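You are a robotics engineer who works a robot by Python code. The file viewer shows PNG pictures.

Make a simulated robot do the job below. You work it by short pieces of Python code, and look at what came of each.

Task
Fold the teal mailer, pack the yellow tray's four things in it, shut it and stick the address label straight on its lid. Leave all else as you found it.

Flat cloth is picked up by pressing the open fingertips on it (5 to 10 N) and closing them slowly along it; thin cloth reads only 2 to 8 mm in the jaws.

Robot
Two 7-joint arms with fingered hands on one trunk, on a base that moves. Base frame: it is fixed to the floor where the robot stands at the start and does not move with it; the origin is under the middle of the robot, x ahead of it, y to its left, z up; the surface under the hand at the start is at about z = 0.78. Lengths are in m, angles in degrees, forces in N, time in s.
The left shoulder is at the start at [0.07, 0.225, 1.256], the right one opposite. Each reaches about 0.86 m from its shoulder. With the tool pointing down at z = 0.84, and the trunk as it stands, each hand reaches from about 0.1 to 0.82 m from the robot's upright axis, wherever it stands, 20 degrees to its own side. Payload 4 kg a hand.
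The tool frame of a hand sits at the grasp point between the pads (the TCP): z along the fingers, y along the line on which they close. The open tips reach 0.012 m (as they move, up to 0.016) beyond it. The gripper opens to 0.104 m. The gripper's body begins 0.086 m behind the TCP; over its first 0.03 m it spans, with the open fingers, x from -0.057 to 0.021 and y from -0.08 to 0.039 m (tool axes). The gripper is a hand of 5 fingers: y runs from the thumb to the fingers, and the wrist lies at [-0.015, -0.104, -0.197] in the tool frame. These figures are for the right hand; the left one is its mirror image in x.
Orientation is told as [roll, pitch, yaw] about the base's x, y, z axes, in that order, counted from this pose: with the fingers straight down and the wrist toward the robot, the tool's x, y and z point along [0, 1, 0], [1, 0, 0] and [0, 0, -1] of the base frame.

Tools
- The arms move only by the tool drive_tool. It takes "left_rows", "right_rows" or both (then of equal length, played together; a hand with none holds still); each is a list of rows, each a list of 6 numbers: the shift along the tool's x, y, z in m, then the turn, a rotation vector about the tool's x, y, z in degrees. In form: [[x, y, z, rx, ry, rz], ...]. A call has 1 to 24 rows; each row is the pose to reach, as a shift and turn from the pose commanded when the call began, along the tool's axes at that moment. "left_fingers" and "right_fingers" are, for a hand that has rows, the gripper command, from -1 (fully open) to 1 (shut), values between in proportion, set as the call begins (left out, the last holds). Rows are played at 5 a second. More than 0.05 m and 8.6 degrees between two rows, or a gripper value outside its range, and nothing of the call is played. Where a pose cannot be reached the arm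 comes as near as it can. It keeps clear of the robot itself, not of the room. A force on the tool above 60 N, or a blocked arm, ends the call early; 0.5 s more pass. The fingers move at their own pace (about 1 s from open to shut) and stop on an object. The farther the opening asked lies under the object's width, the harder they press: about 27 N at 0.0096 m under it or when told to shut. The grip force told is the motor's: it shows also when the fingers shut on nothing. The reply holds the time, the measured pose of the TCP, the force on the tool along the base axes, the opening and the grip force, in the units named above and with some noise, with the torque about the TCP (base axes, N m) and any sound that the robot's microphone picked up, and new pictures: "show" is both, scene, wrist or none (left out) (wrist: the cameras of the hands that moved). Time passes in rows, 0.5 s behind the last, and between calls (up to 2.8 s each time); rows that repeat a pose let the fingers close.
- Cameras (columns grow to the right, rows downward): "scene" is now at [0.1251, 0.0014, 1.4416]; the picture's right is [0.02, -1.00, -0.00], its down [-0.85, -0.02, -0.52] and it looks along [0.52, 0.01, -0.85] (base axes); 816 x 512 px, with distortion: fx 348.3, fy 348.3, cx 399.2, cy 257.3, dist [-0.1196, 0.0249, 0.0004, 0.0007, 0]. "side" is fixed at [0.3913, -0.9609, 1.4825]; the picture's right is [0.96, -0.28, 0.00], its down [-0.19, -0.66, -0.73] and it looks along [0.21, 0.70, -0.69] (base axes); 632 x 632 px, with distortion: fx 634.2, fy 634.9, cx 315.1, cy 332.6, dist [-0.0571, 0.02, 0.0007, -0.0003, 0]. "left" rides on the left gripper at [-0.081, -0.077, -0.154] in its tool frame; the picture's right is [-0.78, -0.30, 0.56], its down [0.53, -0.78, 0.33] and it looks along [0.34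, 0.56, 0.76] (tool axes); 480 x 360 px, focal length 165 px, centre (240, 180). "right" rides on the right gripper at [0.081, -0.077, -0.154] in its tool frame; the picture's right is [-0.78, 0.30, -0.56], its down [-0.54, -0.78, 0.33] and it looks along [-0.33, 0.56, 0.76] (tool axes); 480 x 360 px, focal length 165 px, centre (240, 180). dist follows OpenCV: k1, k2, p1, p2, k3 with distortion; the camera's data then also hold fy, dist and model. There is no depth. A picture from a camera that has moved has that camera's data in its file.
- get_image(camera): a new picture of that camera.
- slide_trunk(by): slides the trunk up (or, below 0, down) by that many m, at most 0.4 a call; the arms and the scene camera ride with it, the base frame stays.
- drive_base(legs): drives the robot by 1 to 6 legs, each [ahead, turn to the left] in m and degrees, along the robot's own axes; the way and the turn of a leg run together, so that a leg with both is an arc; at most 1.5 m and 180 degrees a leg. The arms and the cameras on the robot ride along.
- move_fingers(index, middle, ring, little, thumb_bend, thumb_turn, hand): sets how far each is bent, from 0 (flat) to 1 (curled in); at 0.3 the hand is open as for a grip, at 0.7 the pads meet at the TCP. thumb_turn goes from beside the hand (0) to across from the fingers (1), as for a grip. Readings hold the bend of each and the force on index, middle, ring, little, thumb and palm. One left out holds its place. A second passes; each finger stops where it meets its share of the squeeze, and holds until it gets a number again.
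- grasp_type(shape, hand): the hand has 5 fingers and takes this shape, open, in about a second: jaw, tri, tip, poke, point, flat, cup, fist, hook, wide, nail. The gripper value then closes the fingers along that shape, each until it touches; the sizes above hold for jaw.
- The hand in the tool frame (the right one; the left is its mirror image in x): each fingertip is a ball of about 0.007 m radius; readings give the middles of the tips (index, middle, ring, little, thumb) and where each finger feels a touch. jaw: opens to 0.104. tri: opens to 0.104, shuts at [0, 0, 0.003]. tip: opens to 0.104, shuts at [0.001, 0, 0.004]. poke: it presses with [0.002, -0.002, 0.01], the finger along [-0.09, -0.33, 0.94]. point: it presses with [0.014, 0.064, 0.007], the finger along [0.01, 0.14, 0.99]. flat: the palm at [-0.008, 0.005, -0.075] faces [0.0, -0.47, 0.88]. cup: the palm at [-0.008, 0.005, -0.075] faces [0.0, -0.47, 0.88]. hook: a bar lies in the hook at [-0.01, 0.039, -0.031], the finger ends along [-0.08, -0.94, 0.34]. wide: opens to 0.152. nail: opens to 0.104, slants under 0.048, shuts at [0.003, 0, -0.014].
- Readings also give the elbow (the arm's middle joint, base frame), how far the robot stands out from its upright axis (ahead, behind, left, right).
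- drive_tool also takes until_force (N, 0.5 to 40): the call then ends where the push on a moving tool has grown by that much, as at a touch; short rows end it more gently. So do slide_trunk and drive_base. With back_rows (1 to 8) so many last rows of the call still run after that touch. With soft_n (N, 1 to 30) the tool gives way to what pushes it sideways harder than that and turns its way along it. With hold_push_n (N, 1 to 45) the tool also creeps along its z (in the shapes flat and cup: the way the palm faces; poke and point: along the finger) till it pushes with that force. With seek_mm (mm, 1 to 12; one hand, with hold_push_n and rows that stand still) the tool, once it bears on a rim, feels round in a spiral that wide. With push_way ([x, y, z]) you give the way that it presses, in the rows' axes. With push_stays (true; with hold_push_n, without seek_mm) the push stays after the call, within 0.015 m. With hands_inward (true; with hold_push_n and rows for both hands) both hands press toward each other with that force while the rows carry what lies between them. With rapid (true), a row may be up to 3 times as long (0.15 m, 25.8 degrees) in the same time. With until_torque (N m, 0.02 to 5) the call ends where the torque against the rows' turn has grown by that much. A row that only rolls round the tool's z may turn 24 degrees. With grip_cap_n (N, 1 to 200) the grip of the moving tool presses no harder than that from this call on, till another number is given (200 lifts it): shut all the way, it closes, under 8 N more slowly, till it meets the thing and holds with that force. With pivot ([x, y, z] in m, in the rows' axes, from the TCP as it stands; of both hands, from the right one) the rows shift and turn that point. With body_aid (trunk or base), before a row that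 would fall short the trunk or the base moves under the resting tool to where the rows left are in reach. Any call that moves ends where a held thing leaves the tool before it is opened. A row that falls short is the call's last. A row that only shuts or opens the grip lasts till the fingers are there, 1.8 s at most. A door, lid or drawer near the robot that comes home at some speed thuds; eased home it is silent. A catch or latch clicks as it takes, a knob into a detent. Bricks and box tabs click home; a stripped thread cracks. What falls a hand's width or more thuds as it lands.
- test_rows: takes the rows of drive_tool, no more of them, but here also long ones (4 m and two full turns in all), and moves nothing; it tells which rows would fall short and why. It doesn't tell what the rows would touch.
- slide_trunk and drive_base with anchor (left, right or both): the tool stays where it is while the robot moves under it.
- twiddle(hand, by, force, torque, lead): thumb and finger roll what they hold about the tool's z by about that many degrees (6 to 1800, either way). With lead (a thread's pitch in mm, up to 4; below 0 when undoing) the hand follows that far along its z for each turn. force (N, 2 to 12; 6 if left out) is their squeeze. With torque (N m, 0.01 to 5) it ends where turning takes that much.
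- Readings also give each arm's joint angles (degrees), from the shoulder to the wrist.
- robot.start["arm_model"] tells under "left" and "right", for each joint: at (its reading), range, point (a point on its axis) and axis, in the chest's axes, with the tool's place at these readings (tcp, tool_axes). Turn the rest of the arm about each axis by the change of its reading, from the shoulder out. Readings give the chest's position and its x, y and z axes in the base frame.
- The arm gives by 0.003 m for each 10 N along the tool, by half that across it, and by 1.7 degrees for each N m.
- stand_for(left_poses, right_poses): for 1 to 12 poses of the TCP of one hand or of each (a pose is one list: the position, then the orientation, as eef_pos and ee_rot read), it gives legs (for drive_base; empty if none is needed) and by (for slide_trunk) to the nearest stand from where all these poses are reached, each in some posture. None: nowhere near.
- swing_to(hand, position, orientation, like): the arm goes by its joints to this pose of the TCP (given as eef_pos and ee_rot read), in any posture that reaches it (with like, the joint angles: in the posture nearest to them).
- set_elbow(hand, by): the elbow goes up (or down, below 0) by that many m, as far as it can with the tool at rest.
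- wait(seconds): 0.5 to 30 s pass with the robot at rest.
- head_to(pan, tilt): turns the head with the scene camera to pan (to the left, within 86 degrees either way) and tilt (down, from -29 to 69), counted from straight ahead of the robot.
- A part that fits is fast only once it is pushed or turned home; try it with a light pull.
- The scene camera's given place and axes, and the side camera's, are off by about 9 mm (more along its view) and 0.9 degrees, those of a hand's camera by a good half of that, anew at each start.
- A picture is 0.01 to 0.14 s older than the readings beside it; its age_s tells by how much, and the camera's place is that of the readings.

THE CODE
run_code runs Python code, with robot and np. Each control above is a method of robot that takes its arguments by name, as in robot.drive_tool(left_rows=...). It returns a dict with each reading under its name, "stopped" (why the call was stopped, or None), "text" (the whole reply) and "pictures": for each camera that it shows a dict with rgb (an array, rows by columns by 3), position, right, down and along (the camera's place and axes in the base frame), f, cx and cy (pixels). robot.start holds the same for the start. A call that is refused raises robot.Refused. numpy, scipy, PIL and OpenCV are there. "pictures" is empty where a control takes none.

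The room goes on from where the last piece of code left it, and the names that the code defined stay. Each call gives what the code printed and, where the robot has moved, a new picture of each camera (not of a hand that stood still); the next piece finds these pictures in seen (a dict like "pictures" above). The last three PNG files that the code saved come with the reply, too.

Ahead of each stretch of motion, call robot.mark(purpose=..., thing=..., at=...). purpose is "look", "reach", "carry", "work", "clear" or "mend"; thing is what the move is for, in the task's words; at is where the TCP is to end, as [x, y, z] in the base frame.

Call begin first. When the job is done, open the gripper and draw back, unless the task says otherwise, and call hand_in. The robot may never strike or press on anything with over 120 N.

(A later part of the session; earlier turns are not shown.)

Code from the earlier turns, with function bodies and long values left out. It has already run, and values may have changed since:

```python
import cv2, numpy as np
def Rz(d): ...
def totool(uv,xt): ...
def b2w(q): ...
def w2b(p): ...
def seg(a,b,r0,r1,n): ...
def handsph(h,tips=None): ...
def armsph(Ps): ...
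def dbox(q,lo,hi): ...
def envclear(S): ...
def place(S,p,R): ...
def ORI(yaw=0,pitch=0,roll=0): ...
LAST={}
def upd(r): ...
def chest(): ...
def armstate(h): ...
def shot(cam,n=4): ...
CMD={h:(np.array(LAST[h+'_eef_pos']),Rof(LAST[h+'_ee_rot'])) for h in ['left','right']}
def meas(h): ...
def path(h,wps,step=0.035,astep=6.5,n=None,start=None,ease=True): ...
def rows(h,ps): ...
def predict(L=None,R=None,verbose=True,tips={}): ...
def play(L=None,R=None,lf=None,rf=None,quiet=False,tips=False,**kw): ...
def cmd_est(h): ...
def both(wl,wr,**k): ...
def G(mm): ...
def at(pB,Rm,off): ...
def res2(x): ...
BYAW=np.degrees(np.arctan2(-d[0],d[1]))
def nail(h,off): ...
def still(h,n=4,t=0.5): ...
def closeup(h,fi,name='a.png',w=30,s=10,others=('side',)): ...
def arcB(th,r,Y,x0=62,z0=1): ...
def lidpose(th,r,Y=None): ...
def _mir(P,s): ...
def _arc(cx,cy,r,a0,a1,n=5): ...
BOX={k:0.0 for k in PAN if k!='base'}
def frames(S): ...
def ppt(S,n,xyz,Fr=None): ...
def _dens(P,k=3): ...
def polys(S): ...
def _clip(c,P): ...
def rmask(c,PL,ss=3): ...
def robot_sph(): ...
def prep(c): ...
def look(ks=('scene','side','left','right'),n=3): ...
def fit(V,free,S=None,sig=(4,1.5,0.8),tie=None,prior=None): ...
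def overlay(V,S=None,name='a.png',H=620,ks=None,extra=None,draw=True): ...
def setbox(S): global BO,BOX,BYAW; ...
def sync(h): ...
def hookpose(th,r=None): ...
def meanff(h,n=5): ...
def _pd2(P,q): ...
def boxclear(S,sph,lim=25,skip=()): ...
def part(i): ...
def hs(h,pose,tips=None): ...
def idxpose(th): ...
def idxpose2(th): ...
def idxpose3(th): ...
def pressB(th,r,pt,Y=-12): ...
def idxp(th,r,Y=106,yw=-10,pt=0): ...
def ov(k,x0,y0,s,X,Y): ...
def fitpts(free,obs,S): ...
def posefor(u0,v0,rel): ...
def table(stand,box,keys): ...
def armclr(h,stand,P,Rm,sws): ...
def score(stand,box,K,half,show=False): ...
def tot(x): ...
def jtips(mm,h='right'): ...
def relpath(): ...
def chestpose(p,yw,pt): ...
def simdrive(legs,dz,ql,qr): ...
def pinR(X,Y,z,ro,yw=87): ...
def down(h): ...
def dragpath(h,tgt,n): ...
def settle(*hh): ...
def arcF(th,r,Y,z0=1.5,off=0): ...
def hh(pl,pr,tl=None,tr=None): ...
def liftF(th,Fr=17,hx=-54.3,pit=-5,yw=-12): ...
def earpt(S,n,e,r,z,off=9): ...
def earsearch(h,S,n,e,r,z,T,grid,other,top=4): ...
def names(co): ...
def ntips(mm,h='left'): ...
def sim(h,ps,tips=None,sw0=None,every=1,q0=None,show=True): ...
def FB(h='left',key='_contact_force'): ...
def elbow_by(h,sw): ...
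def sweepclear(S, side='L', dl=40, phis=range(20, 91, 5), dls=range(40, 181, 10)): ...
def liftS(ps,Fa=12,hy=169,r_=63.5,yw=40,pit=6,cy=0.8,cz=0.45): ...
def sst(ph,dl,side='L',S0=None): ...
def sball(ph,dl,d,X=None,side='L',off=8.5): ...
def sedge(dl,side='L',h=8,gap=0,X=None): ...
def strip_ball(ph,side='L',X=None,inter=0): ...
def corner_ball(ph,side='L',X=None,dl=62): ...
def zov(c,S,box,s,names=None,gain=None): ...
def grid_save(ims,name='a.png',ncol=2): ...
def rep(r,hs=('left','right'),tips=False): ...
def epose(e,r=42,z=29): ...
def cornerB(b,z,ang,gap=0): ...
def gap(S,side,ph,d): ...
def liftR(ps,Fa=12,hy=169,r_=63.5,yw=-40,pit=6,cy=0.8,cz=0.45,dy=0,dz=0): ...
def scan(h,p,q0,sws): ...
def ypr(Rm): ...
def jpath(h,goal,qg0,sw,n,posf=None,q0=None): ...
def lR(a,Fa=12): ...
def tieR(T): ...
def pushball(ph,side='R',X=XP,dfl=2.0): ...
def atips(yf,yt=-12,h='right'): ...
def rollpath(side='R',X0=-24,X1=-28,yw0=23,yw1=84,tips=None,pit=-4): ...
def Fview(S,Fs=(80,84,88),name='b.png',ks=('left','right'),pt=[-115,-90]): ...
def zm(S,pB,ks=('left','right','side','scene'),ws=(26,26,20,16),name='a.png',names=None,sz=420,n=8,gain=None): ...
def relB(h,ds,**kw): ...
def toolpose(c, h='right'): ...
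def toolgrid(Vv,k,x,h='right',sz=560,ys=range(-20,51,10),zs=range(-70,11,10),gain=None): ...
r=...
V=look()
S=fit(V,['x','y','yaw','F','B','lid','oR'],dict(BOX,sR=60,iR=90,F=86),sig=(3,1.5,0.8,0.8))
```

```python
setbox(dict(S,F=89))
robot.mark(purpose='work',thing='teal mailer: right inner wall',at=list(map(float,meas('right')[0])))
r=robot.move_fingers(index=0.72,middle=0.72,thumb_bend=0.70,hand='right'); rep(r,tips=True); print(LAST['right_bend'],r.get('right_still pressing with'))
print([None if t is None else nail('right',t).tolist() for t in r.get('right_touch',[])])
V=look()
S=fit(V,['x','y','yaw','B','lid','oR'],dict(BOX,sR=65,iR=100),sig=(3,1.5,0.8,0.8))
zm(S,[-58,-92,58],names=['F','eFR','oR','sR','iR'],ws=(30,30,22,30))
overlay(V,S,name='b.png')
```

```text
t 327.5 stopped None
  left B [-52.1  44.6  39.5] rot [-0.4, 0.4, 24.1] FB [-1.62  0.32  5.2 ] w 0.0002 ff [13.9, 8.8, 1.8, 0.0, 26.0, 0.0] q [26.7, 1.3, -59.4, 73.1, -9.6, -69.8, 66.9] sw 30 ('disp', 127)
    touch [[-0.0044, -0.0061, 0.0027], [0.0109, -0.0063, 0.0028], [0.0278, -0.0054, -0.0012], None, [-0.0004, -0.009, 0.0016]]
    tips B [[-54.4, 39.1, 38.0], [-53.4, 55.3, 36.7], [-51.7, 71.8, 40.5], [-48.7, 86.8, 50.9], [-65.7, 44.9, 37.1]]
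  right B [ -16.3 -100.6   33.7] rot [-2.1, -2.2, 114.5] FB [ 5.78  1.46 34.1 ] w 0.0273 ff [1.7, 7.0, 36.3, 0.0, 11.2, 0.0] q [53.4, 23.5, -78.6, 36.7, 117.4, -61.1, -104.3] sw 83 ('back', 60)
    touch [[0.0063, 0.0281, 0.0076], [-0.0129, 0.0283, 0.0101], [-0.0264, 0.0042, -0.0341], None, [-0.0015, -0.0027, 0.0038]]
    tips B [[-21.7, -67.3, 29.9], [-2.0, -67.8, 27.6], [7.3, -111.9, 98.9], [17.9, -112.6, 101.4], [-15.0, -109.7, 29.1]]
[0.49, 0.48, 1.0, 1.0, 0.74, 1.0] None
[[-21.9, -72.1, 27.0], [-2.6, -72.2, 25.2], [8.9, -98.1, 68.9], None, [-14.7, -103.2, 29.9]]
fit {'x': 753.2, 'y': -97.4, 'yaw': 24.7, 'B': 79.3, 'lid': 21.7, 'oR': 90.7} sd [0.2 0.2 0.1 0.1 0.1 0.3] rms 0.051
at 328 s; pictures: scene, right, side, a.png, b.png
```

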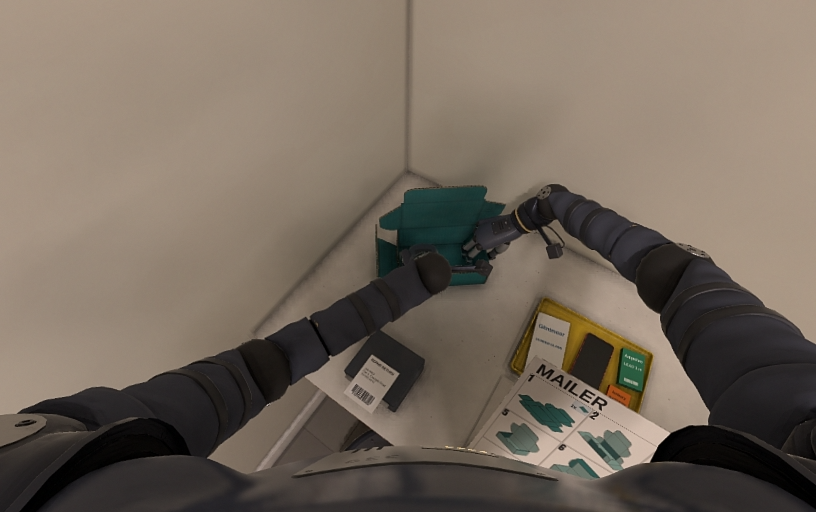

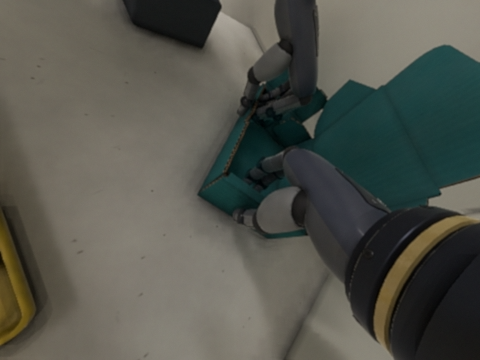

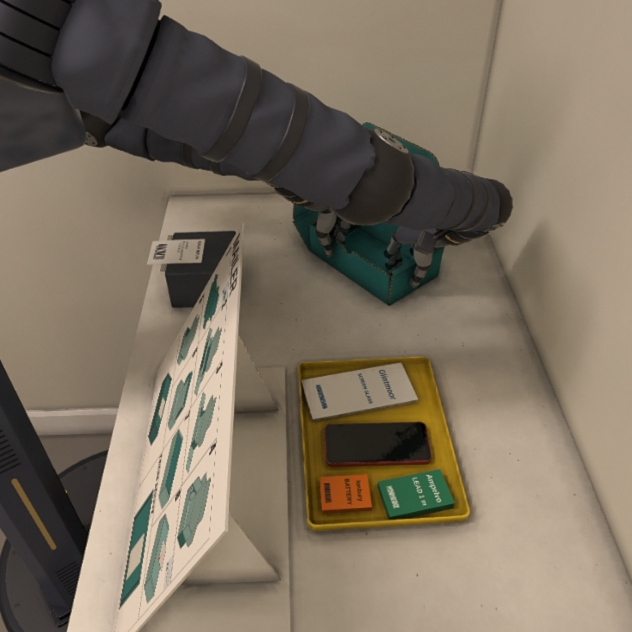

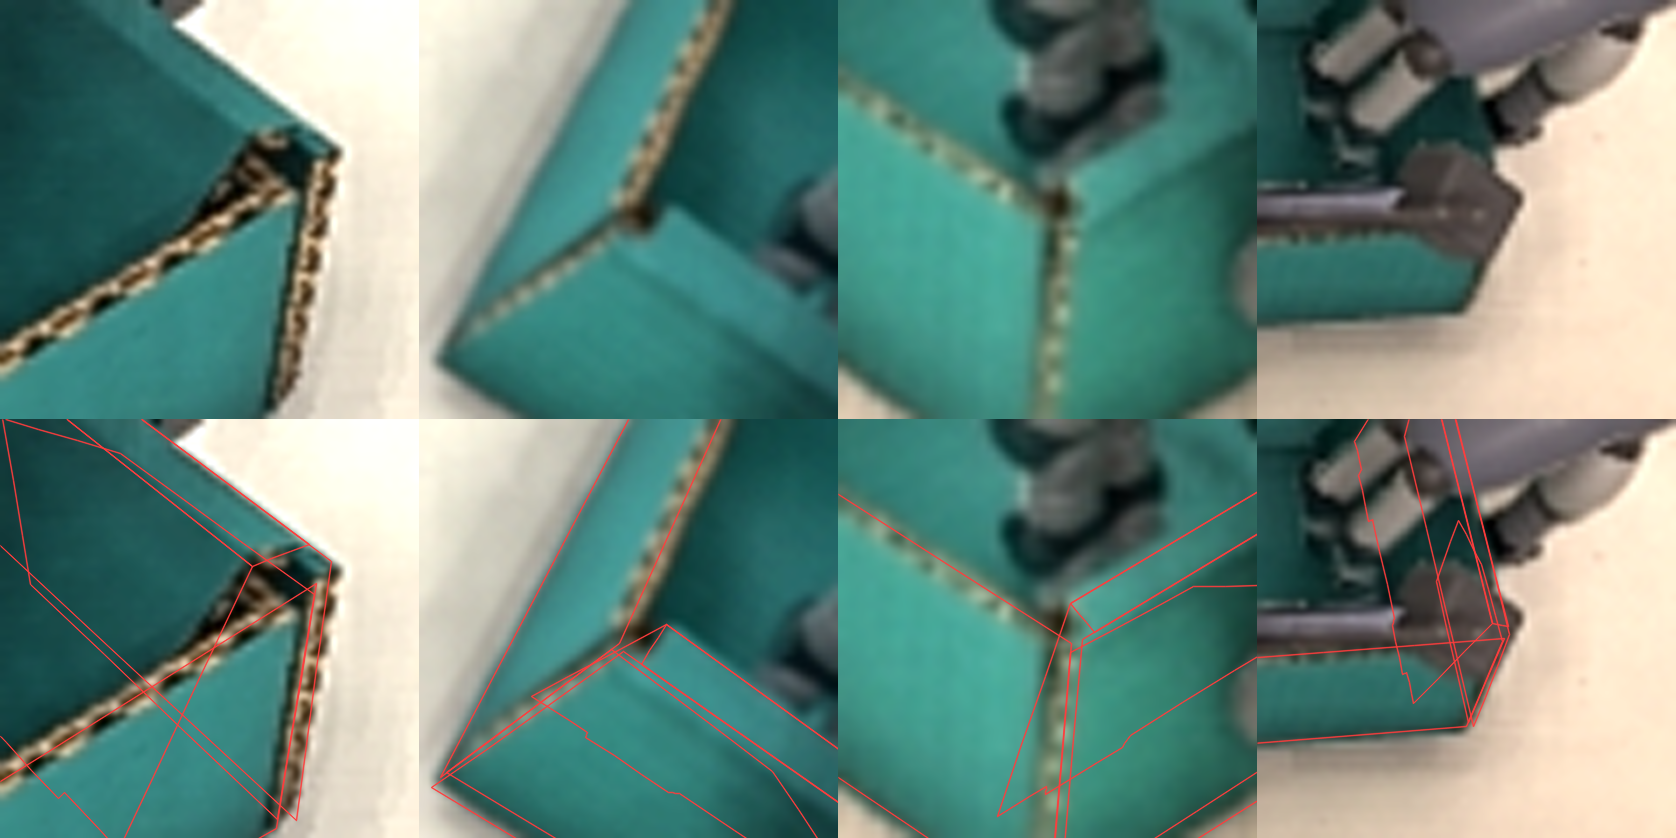

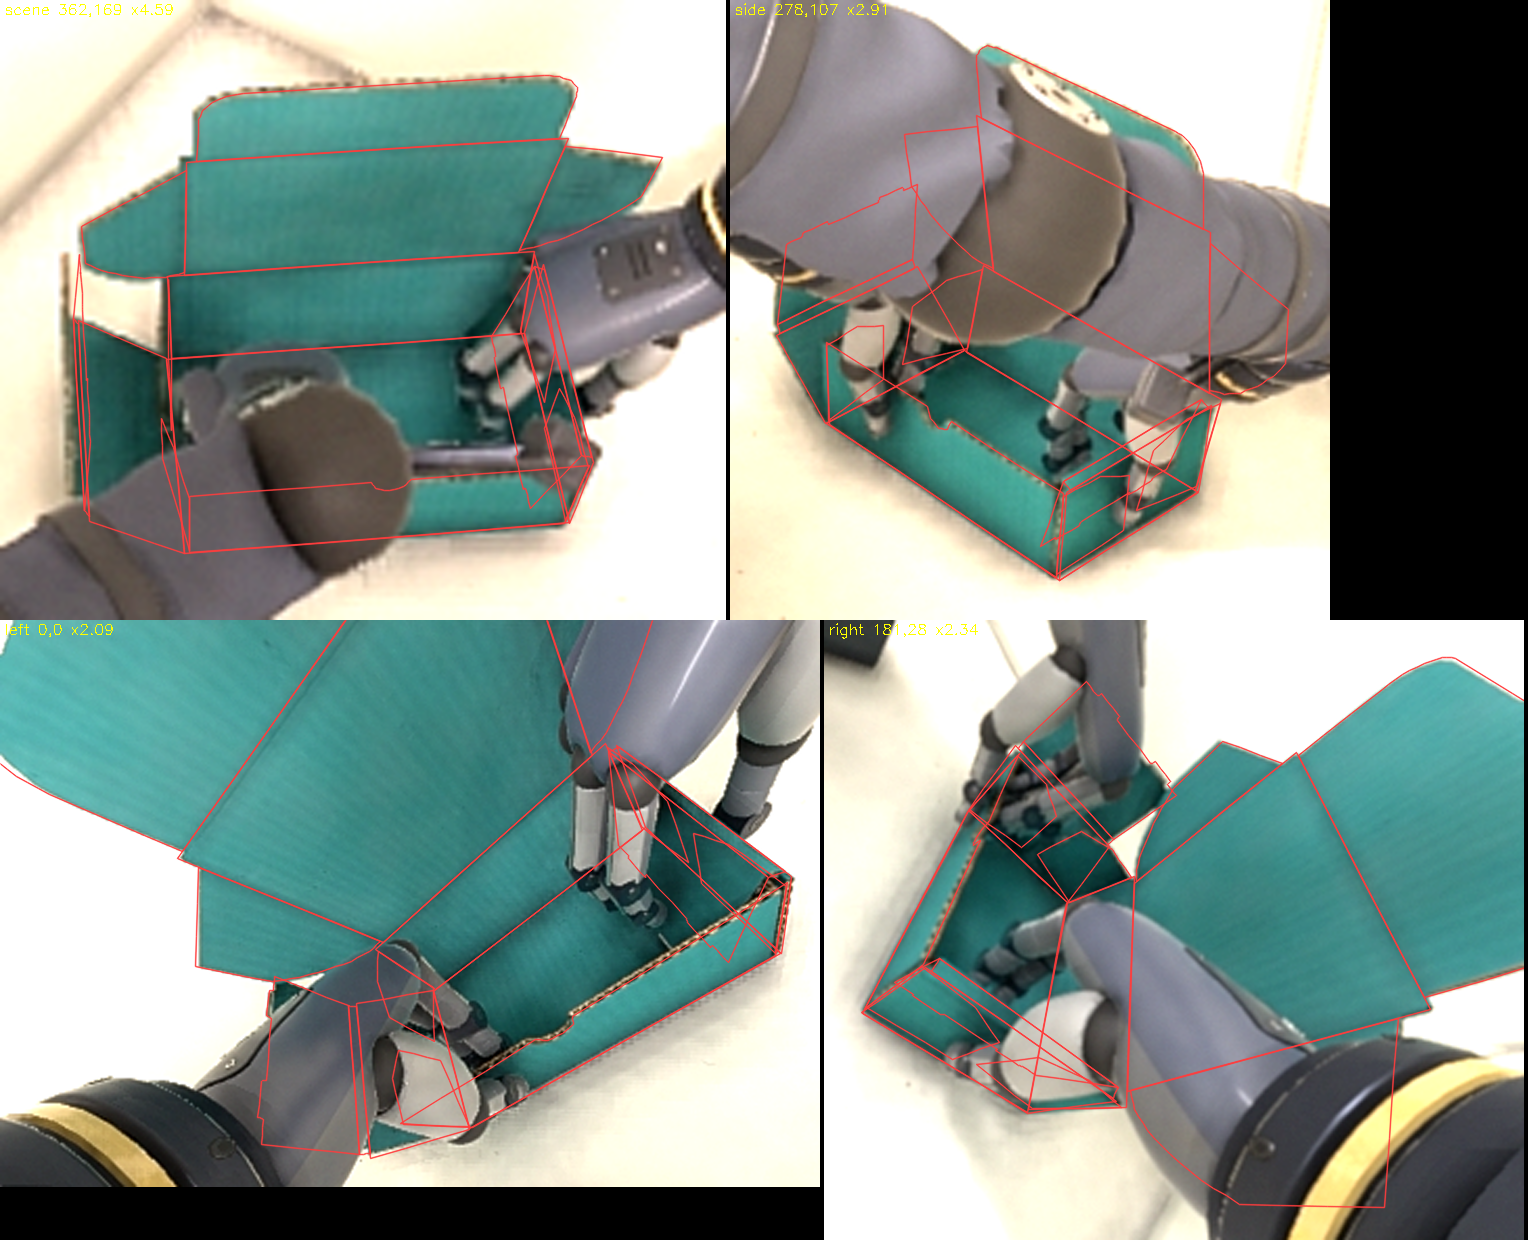

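```python
def tieL(T): T['iL']=T['sL']
S=fit(V,['oL','sL','fL','eBL'],dict(S,sR=62,iR=90),sig=(2,1,0.8),tie=tieL); setbox(S)
zm(BOX,[40,102,55],names=['B','eBL','oL','sL','iL'],ks=('right','side','scene'),ws=(30,26,22),sz=520)
TL30=jtips(30,'left'); ML=TL30[1]
def earball(b,r=34,dz=0,dy=0):
    h=58-(r-31)*13.5/26; c=w2b(ppt(dict(BOX,B=b),'eBL',[61.5+h,100+r,0])[0]); return c+[0,dy,7.5+dz]
for yw in (0,10,20):
  for pt in (-30,-38,-46):
    Q=ORI(yw,pt,0); out=[]
    for b in (79.5,90):
        p=at(earball(b),Q,ML); sp=hs('left',p,TL30); o=sim('left',[p],TL30,show=False)[0]
        out.append((boxclear(dict(BOX,B=b),sp,lim=14,skip=('eBL',)),hh(p,meas('right'),TL30)[0],min(o[3].items(),key=lambda a:a[1]),min(o[4].items(),key=lambda a:a[1]),round(float(o[0]),3)))
    print(yw,pt,out,np.round(o[1]))
```

```text
fit {'oL': 40.6, 'sL': 28.1, 'fL': 19.1, 'eBL': 87.0} sd [  0.5   0.5   0.7 100. ] rms 0.047
0 -30 [({'eFL': (10, 'thumb'), 'iL': (1, 'lit'), 'fL': (5, 'ring')}, 108, ('disp', 73), ('disp', 73), 0.0), ({'F': (13, 'thumb'), 'lid': (8, 'mid'), 'eFL': (5, 'thumb'), 'iL': (0, 'lit'), 'fL': (-4, 'ring')}, 114, ('disp', 65), ('disp', 65), 0.0)] [ 23.   8. -65.  72. -46. -59.  92.]
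0 -38 [({'F': (12, 'thenar'), 'eFL': (7, 'thumb'), 'iL': (1, 'lit'), 'fL': (11, 'ring')}, 110, ('disp', 41), ('disp', 41), 0.0), ({'F': (1, 'thenar'), 'lid': (13, 'mid'), 'eFL': (3, 'thumb'), 'iL': (0, 'lit'), 'fL': (2, 'ring')}, 118, ('disp', 33), ('disp', 33), 0.0)] [ 22.   7. -67.  67. -59. -60. 103.]
0 -46 [({'F': (3, 'thenar'), 'eFL': (1, 'thenar'), 'iL': (-1, 'palm')}, 114, ('disp', 9), ('disp', 10), 0.0), ({'F': (-9, 'thenar'), 'eFL': (-4, 'thenar'), 'iL': (-2, 'lit'), 'fL': (8, 'ring')}, 123, ('disp', 1), ('disp', 1), 0.0)] [ 22.   4. -69.  59. -71. -62. 114.]
10 -30 [({'lid': (14, 'idx'), 'iL': (4, 'lit'), 'fL': (8, 'ring')}, 79, ('disp', 79), ('disp', 85), 0.0), ({'lid': (6, 'idx'), 'iL': (3, 'lit'), 'fL': (-1, 'ring')}, 85, ('disp', 72), ('disp', 76), 0.0)] [ 24.   1. -64.  65. -47. -68.  96.]
10 -38 [({'F': (14, 'thenar'), 'iL': (5, 'lit')}, 78, ('disp', 51), ('disp', 55), 0.0), ({'F': (3, 'thenar'), 'lid': (11, 'idx'), 'iL': (4, 'lit'), 'fL': (5, 'ring')}, 86, ('disp', 44), ('disp', 46), 0.0)] [ 24.  -0. -67.  59. -57. -69. 105.]
10 -46 [({'F': (6, 'thenar'), 'iL': (5, 'lit')}, 81, ('disp', 23), ('disp', 28), 0.0), ({'F': (-6, 'thenar'), 'eFL': (11, 'thenar'), 'iL': (5, 'lit'), 'fL': (11, 'ring')}, 91, ('disp', 16), ('disp', 18), 0.0)] [ 24.  -3. -69.  50. -68. -71. 115.]
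20 -30 [({'lid': (10, 'idx'), 'iL': (7, 'lit'), 'fL': (9, 'mid')}, 51, ('disp', 89), ('disp', 103), 0.0), ({'lid': (2, 'idx'), 'iL': (7, 'lit'), 'fL': (1, 'mid')}, 56, ('disp', 83), ('disp', 93), 0.0)] [ 26.  -6. -63.  56. -48. -76. 100.]
20 -38 [({'iL': (9, 'lit')}, 46, ('disp', 66), ('disp', 77), 0.0), ({'F': (6, 'thenar'), 'lid': (7, 'idx'), 'iL': (9, 'lit'), 'fL': (6, 'mid')}, 55, ('disp', 57), ('disp', 67), 0.0)] [ 26.  -8. -66.  48. -56. -77. 109.]
20 -46 [({'F': (12, 'thenar'), 'iL': (11, 'lit')}, 48, ('disp', 42), ('disp', 55), 0.0), ({'F': (0, 'thenar'), 'lid': (13, 'idx'), 'iL': (11, 'lit'), 'fL': (12, 'mid')}, 59, ('disp', 33), ('disp', 46), 0.0)] [ 27. -12. -68.  36. -65. -78. 119.]
at 328 s; pictures: a.png
```

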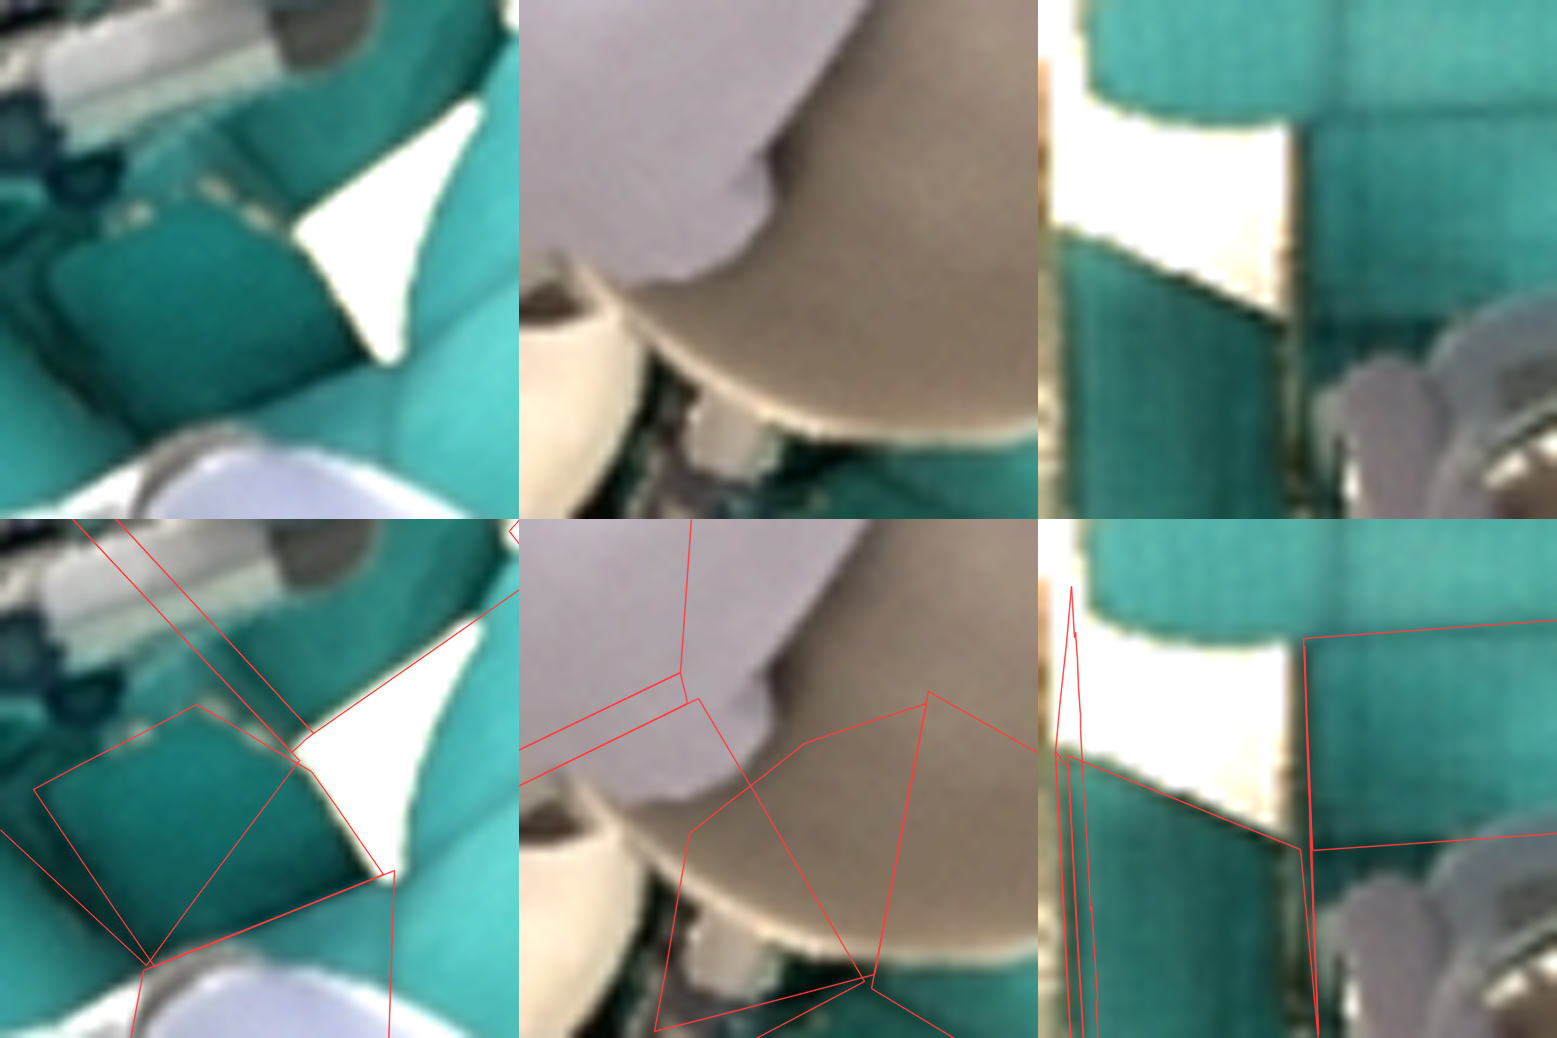

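```python
QE=ORI(14,-36,0)
CMD['left']=cmd_est('left'); pl=w2b(CMD['left'][0]); print(pl)
pe=at(earball(79.5,dz=8),QE,ML)
W=[(b2w([pl[0]+2,pl[1],62]),CMD['left'][1]),(b2w([-42,54,88]),ORI(3,-8,0)),(b2w([-10,76,88]),ORI(10,-24,0)),pe]
LA=path('left',W,step=0.02,astep=6.5)
for p in LA: print(np.round(w2b(p[0])),boxclear(BOX,hs('left',p,TL30),lim=10),hh(p,meas('right'),TL30)[0])
_=sim('left',LA,TL30,every=3)
```

```text
[-53.62923517  44.02501434  37.94147462]
[-53.  44.  51.] {'F': (4, 'thtip')} 75
[-51.  44.  66.] {'F': (2, 'thtip')} 77
[-46.  50.  84.] {'F': (7, 'thtip')} 87
[-38.  58.  88.] {'F': (8, 'thtip')} 97
[-26.  66.  88.] {} 106
[-14.  74.  88.] {} 111
[-2. 79. 86.] {} 101
[10. 83. 78.] {} 85
[21. 86. 69.] {'eBL': (7, 'midtip'), 'iL': (7, 'lit')} 68
   0 [-53.  44.  51.] e0.000 q [27, 2, -59, 75, -9, -72, 66] sw29 arm ('disp', 136) hand ('disp', 130)
   3 [-38.  58.  88.] e0.000 q [26, 3, -61, 82, -21, -76, 74] sw30 arm ('wall', 144) hand ('disp', 139)
   6 [-2. 79. 86.] e0.000 q [25, 2, -65, 73, -41, -74, 90] sw32 arm ('disp', 104) hand ('disp', 110)
   8 [21. 86. 69.] e0.000 q [27, -2, -67, 59, -51, -73, 103] sw34 arm ('disp', 69) hand ('disp', 76)
at 328 s; pictures: none, as the robot has not moved
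```

```python
robot.mark(purpose='mend',thing='teal mailer: right inner wall',at=list(map(float,meas('right')[0])))
r=robot.move_fingers(index=0.44,middle=0.44,thumb_bend=0.68,hand='right'); rep(r,('right',))
W=[(b2w([pl[0]-1.5,pl[1],62]),CMD['left'][1]),(b2w([-45,54,89]),ORI(3,-8,0)),(b2w([-10,76,88]),ORI(10,-24,0)),pe]
LA=path('left',W,step=0.02,astep=6.5)
CMD['right']=cmd_est('right'); pr0,Qr0=CMD['right']
RA=[(pr0+Rz(BYAW)@np.array([4.5,1.0,8.5])/1000*min(1,(i+1)/4),Qr0) for i in range(len(LA))]
robot.mark(purpose='reach',thing='teal mailer: back left ear',at=list(map(float,pe[0])))
r=play(L=LA,R=RA,lf=G(30),tips=True)
V=look()
S=fit(V,['x','y','yaw','F','B','lid','oR','oL'],dict(BOX,F=85,sR=50),sig=(3,1.5,0.8,0.8))
overlay(V,S,name='b.png')
zm(S,[40,102,62],names=['B','eBL'],ks=('left','right','scene'),ws=(26,26,22),sz=520)
```

```text
t 328.8 stopped None
  right B [-16.2 -97.7  33. ] rot [-2.1, -2.2, 114.4] FB [ 3.66  4.59 32.1 ] w 0.045 ff [0.0, 3.8, 31.6, 0.0, 0.0, 0.0] q [53.3, 23.4, -78.6, 37.0, 117.3, -60.7, -104.0] sw 83 ('back', 62)
    touch [None, [-0.0134, 0.0304, 0.0112], [-0.0276, 0.0003, -0.0357], None, None]
t 331.9 stopped None
  left B [22.2 87.  67.6] rot [0.4, -36.1, 38.5] FB [-0.07 -0.63 -0.1 ] w 0.031 ff [0.0, 0.0, 0.0, 0.0, 0.0, 0.0] q [27.1, -1.5, -67.3, 59.2, -51.4, -73.1, 102.3] sw 34 ('disp', 69)
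    tips B [[43.5, 86.0, 76.8], [39.1, 101.8, 76.6], [32.2, 117.3, 81.0], [23.8, 130.5, 90.9], [4.2, 82.1, 52.1]]
  right B [ -14.9 -100.6   32.7] rot [-1.6, -2.0, 114.5] FB [-2.58  2.29 22.4 ] w 0.045 ff [0.0, 2.0, 20.0, 0.1, 0.0, 0.1] q [53.5, 23.6, -78.7, 37.2, 116.9, -61.3, -103.3] sw 83 ('back', 61)
    touch [None, [-0.0123, 0.0294, 0.0109], [-0.0263, 0.0007, -0.0348], None, None]
    tips B [[-20.6, -60.9, 29.3], [-1.5, -65.6, 26.8], [5.6, -112.1, 96.2], [19.8, -112.9, 100.2], [-14.2, -120.4, 26.2]]
fit {'x': 757.2, 'y': -100.5, 'yaw': 24.4, 'F': 92.2, 'B': 86.5, 'lid': 13.3, 'oR': 94.5, 'oL': 42.2} sd [ 0.1  0.3  0.1 10.4  0.1  0.1  2.   0.6] rms 0.078
at 332 s; pictures: scene, right, left, side, b.png, a.png
```

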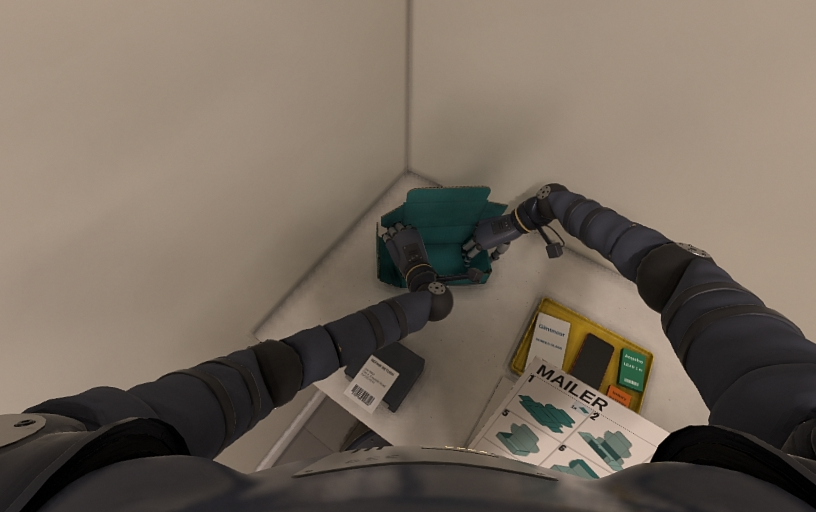

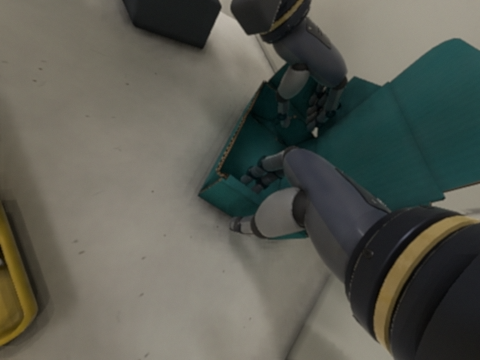

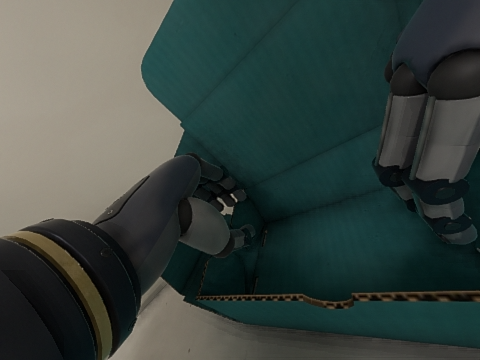

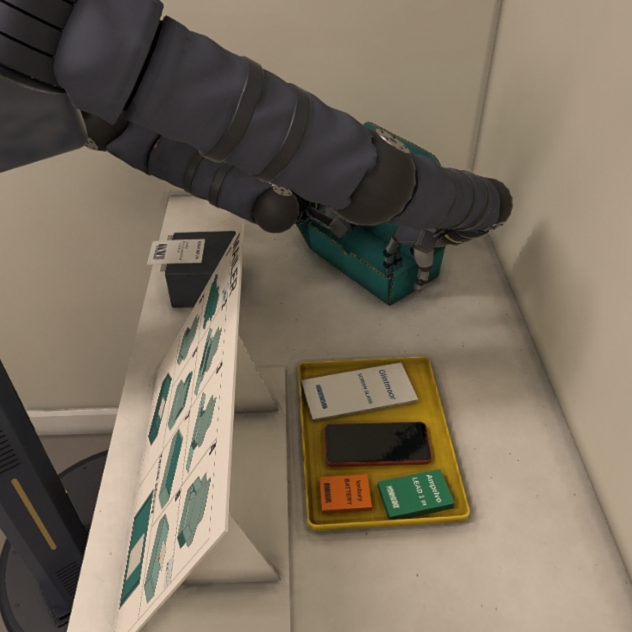

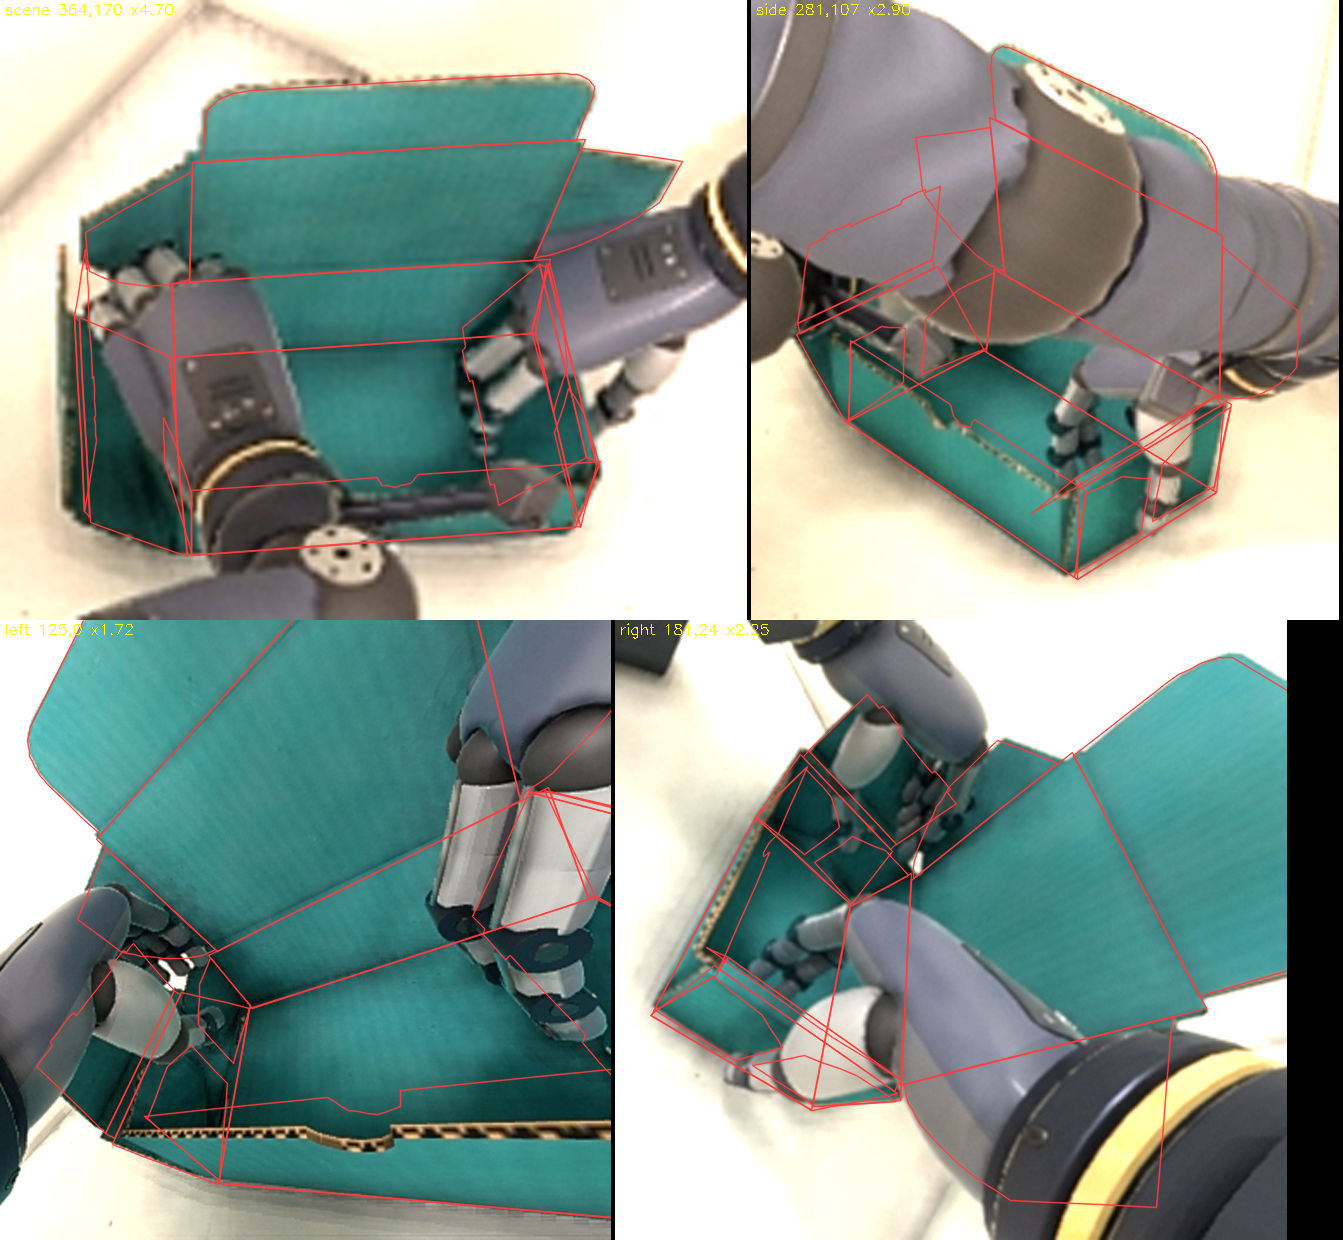

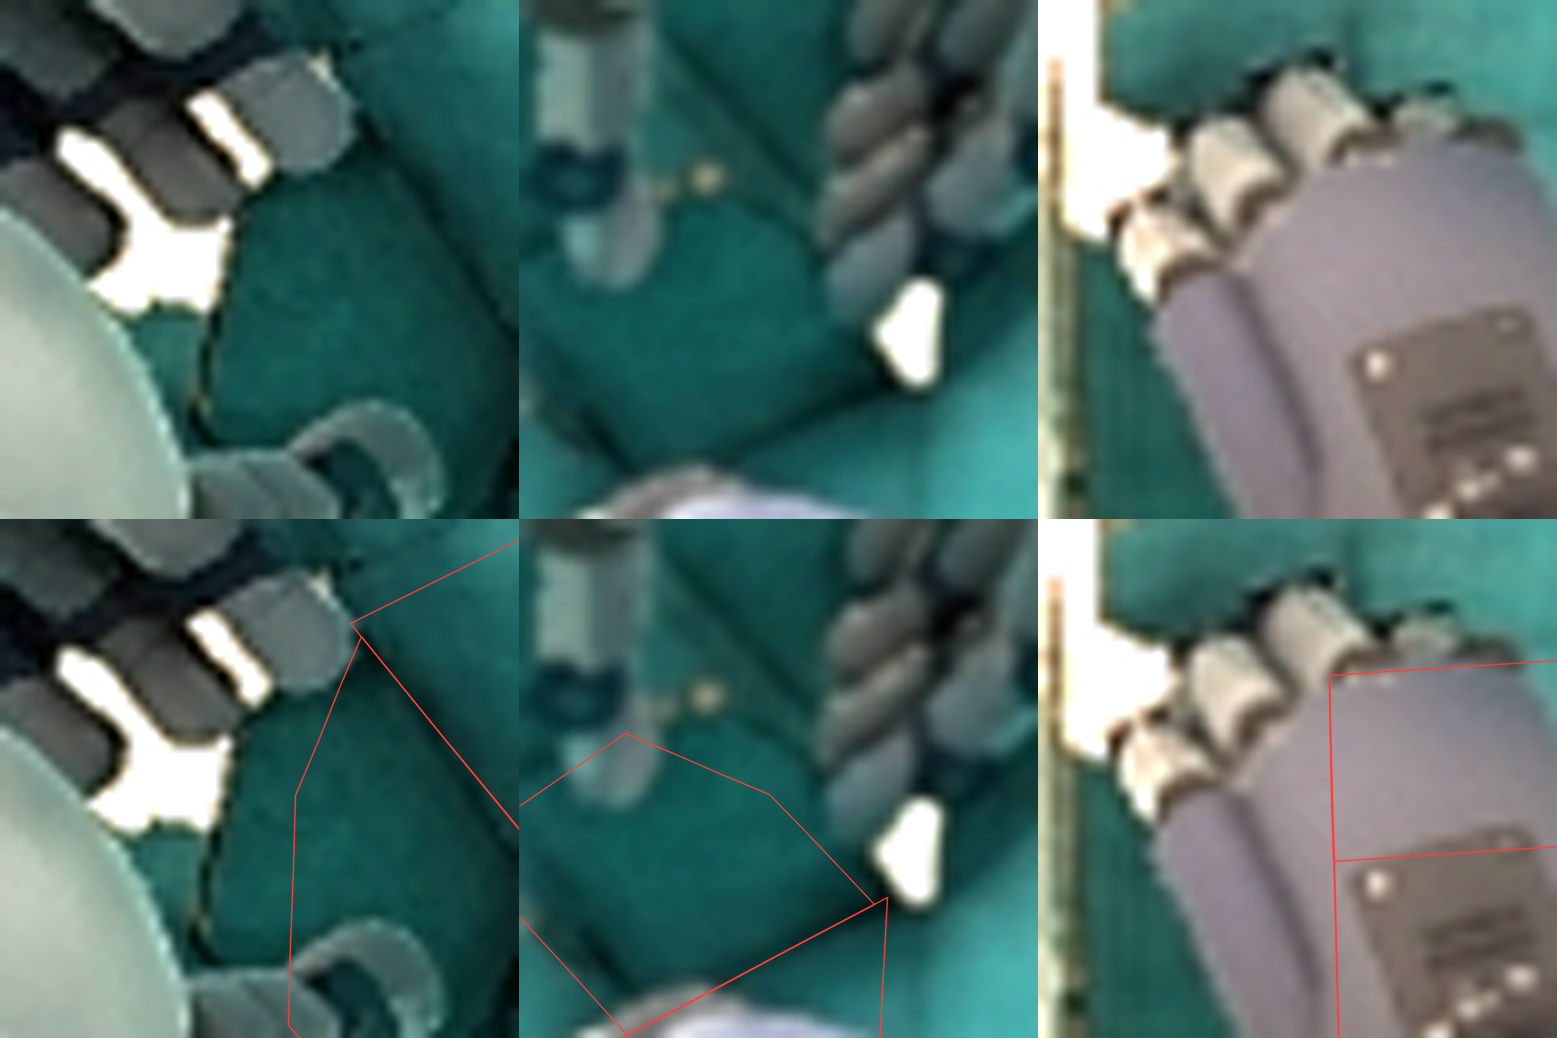

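```python
S=fit(V,['x','y','yaw','lid'],dict(BOX,F=82,sR=62,B=79.5),sig=(1.5,0.8,0.8))
overlay(V,S,name='b.png')
zm(S,[-58,-95,45],names=['F','eFR','oR','sR','iR'],ks=('right','side'),ws=(34,26),sz=640)
zm(S,[35,102,55],names=['B','eBL'],ks=('left','right'),ws=(30,26),sz=640,name='c.png')
```

```text
fit {'x': 757.2, 'y': -101.0, 'yaw': 24.3, 'lid': 23.7} sd [0.2 0.3 0.1 0.1] rms 0.106
at 332 s; pictures: b.png, a.png, c.png
```

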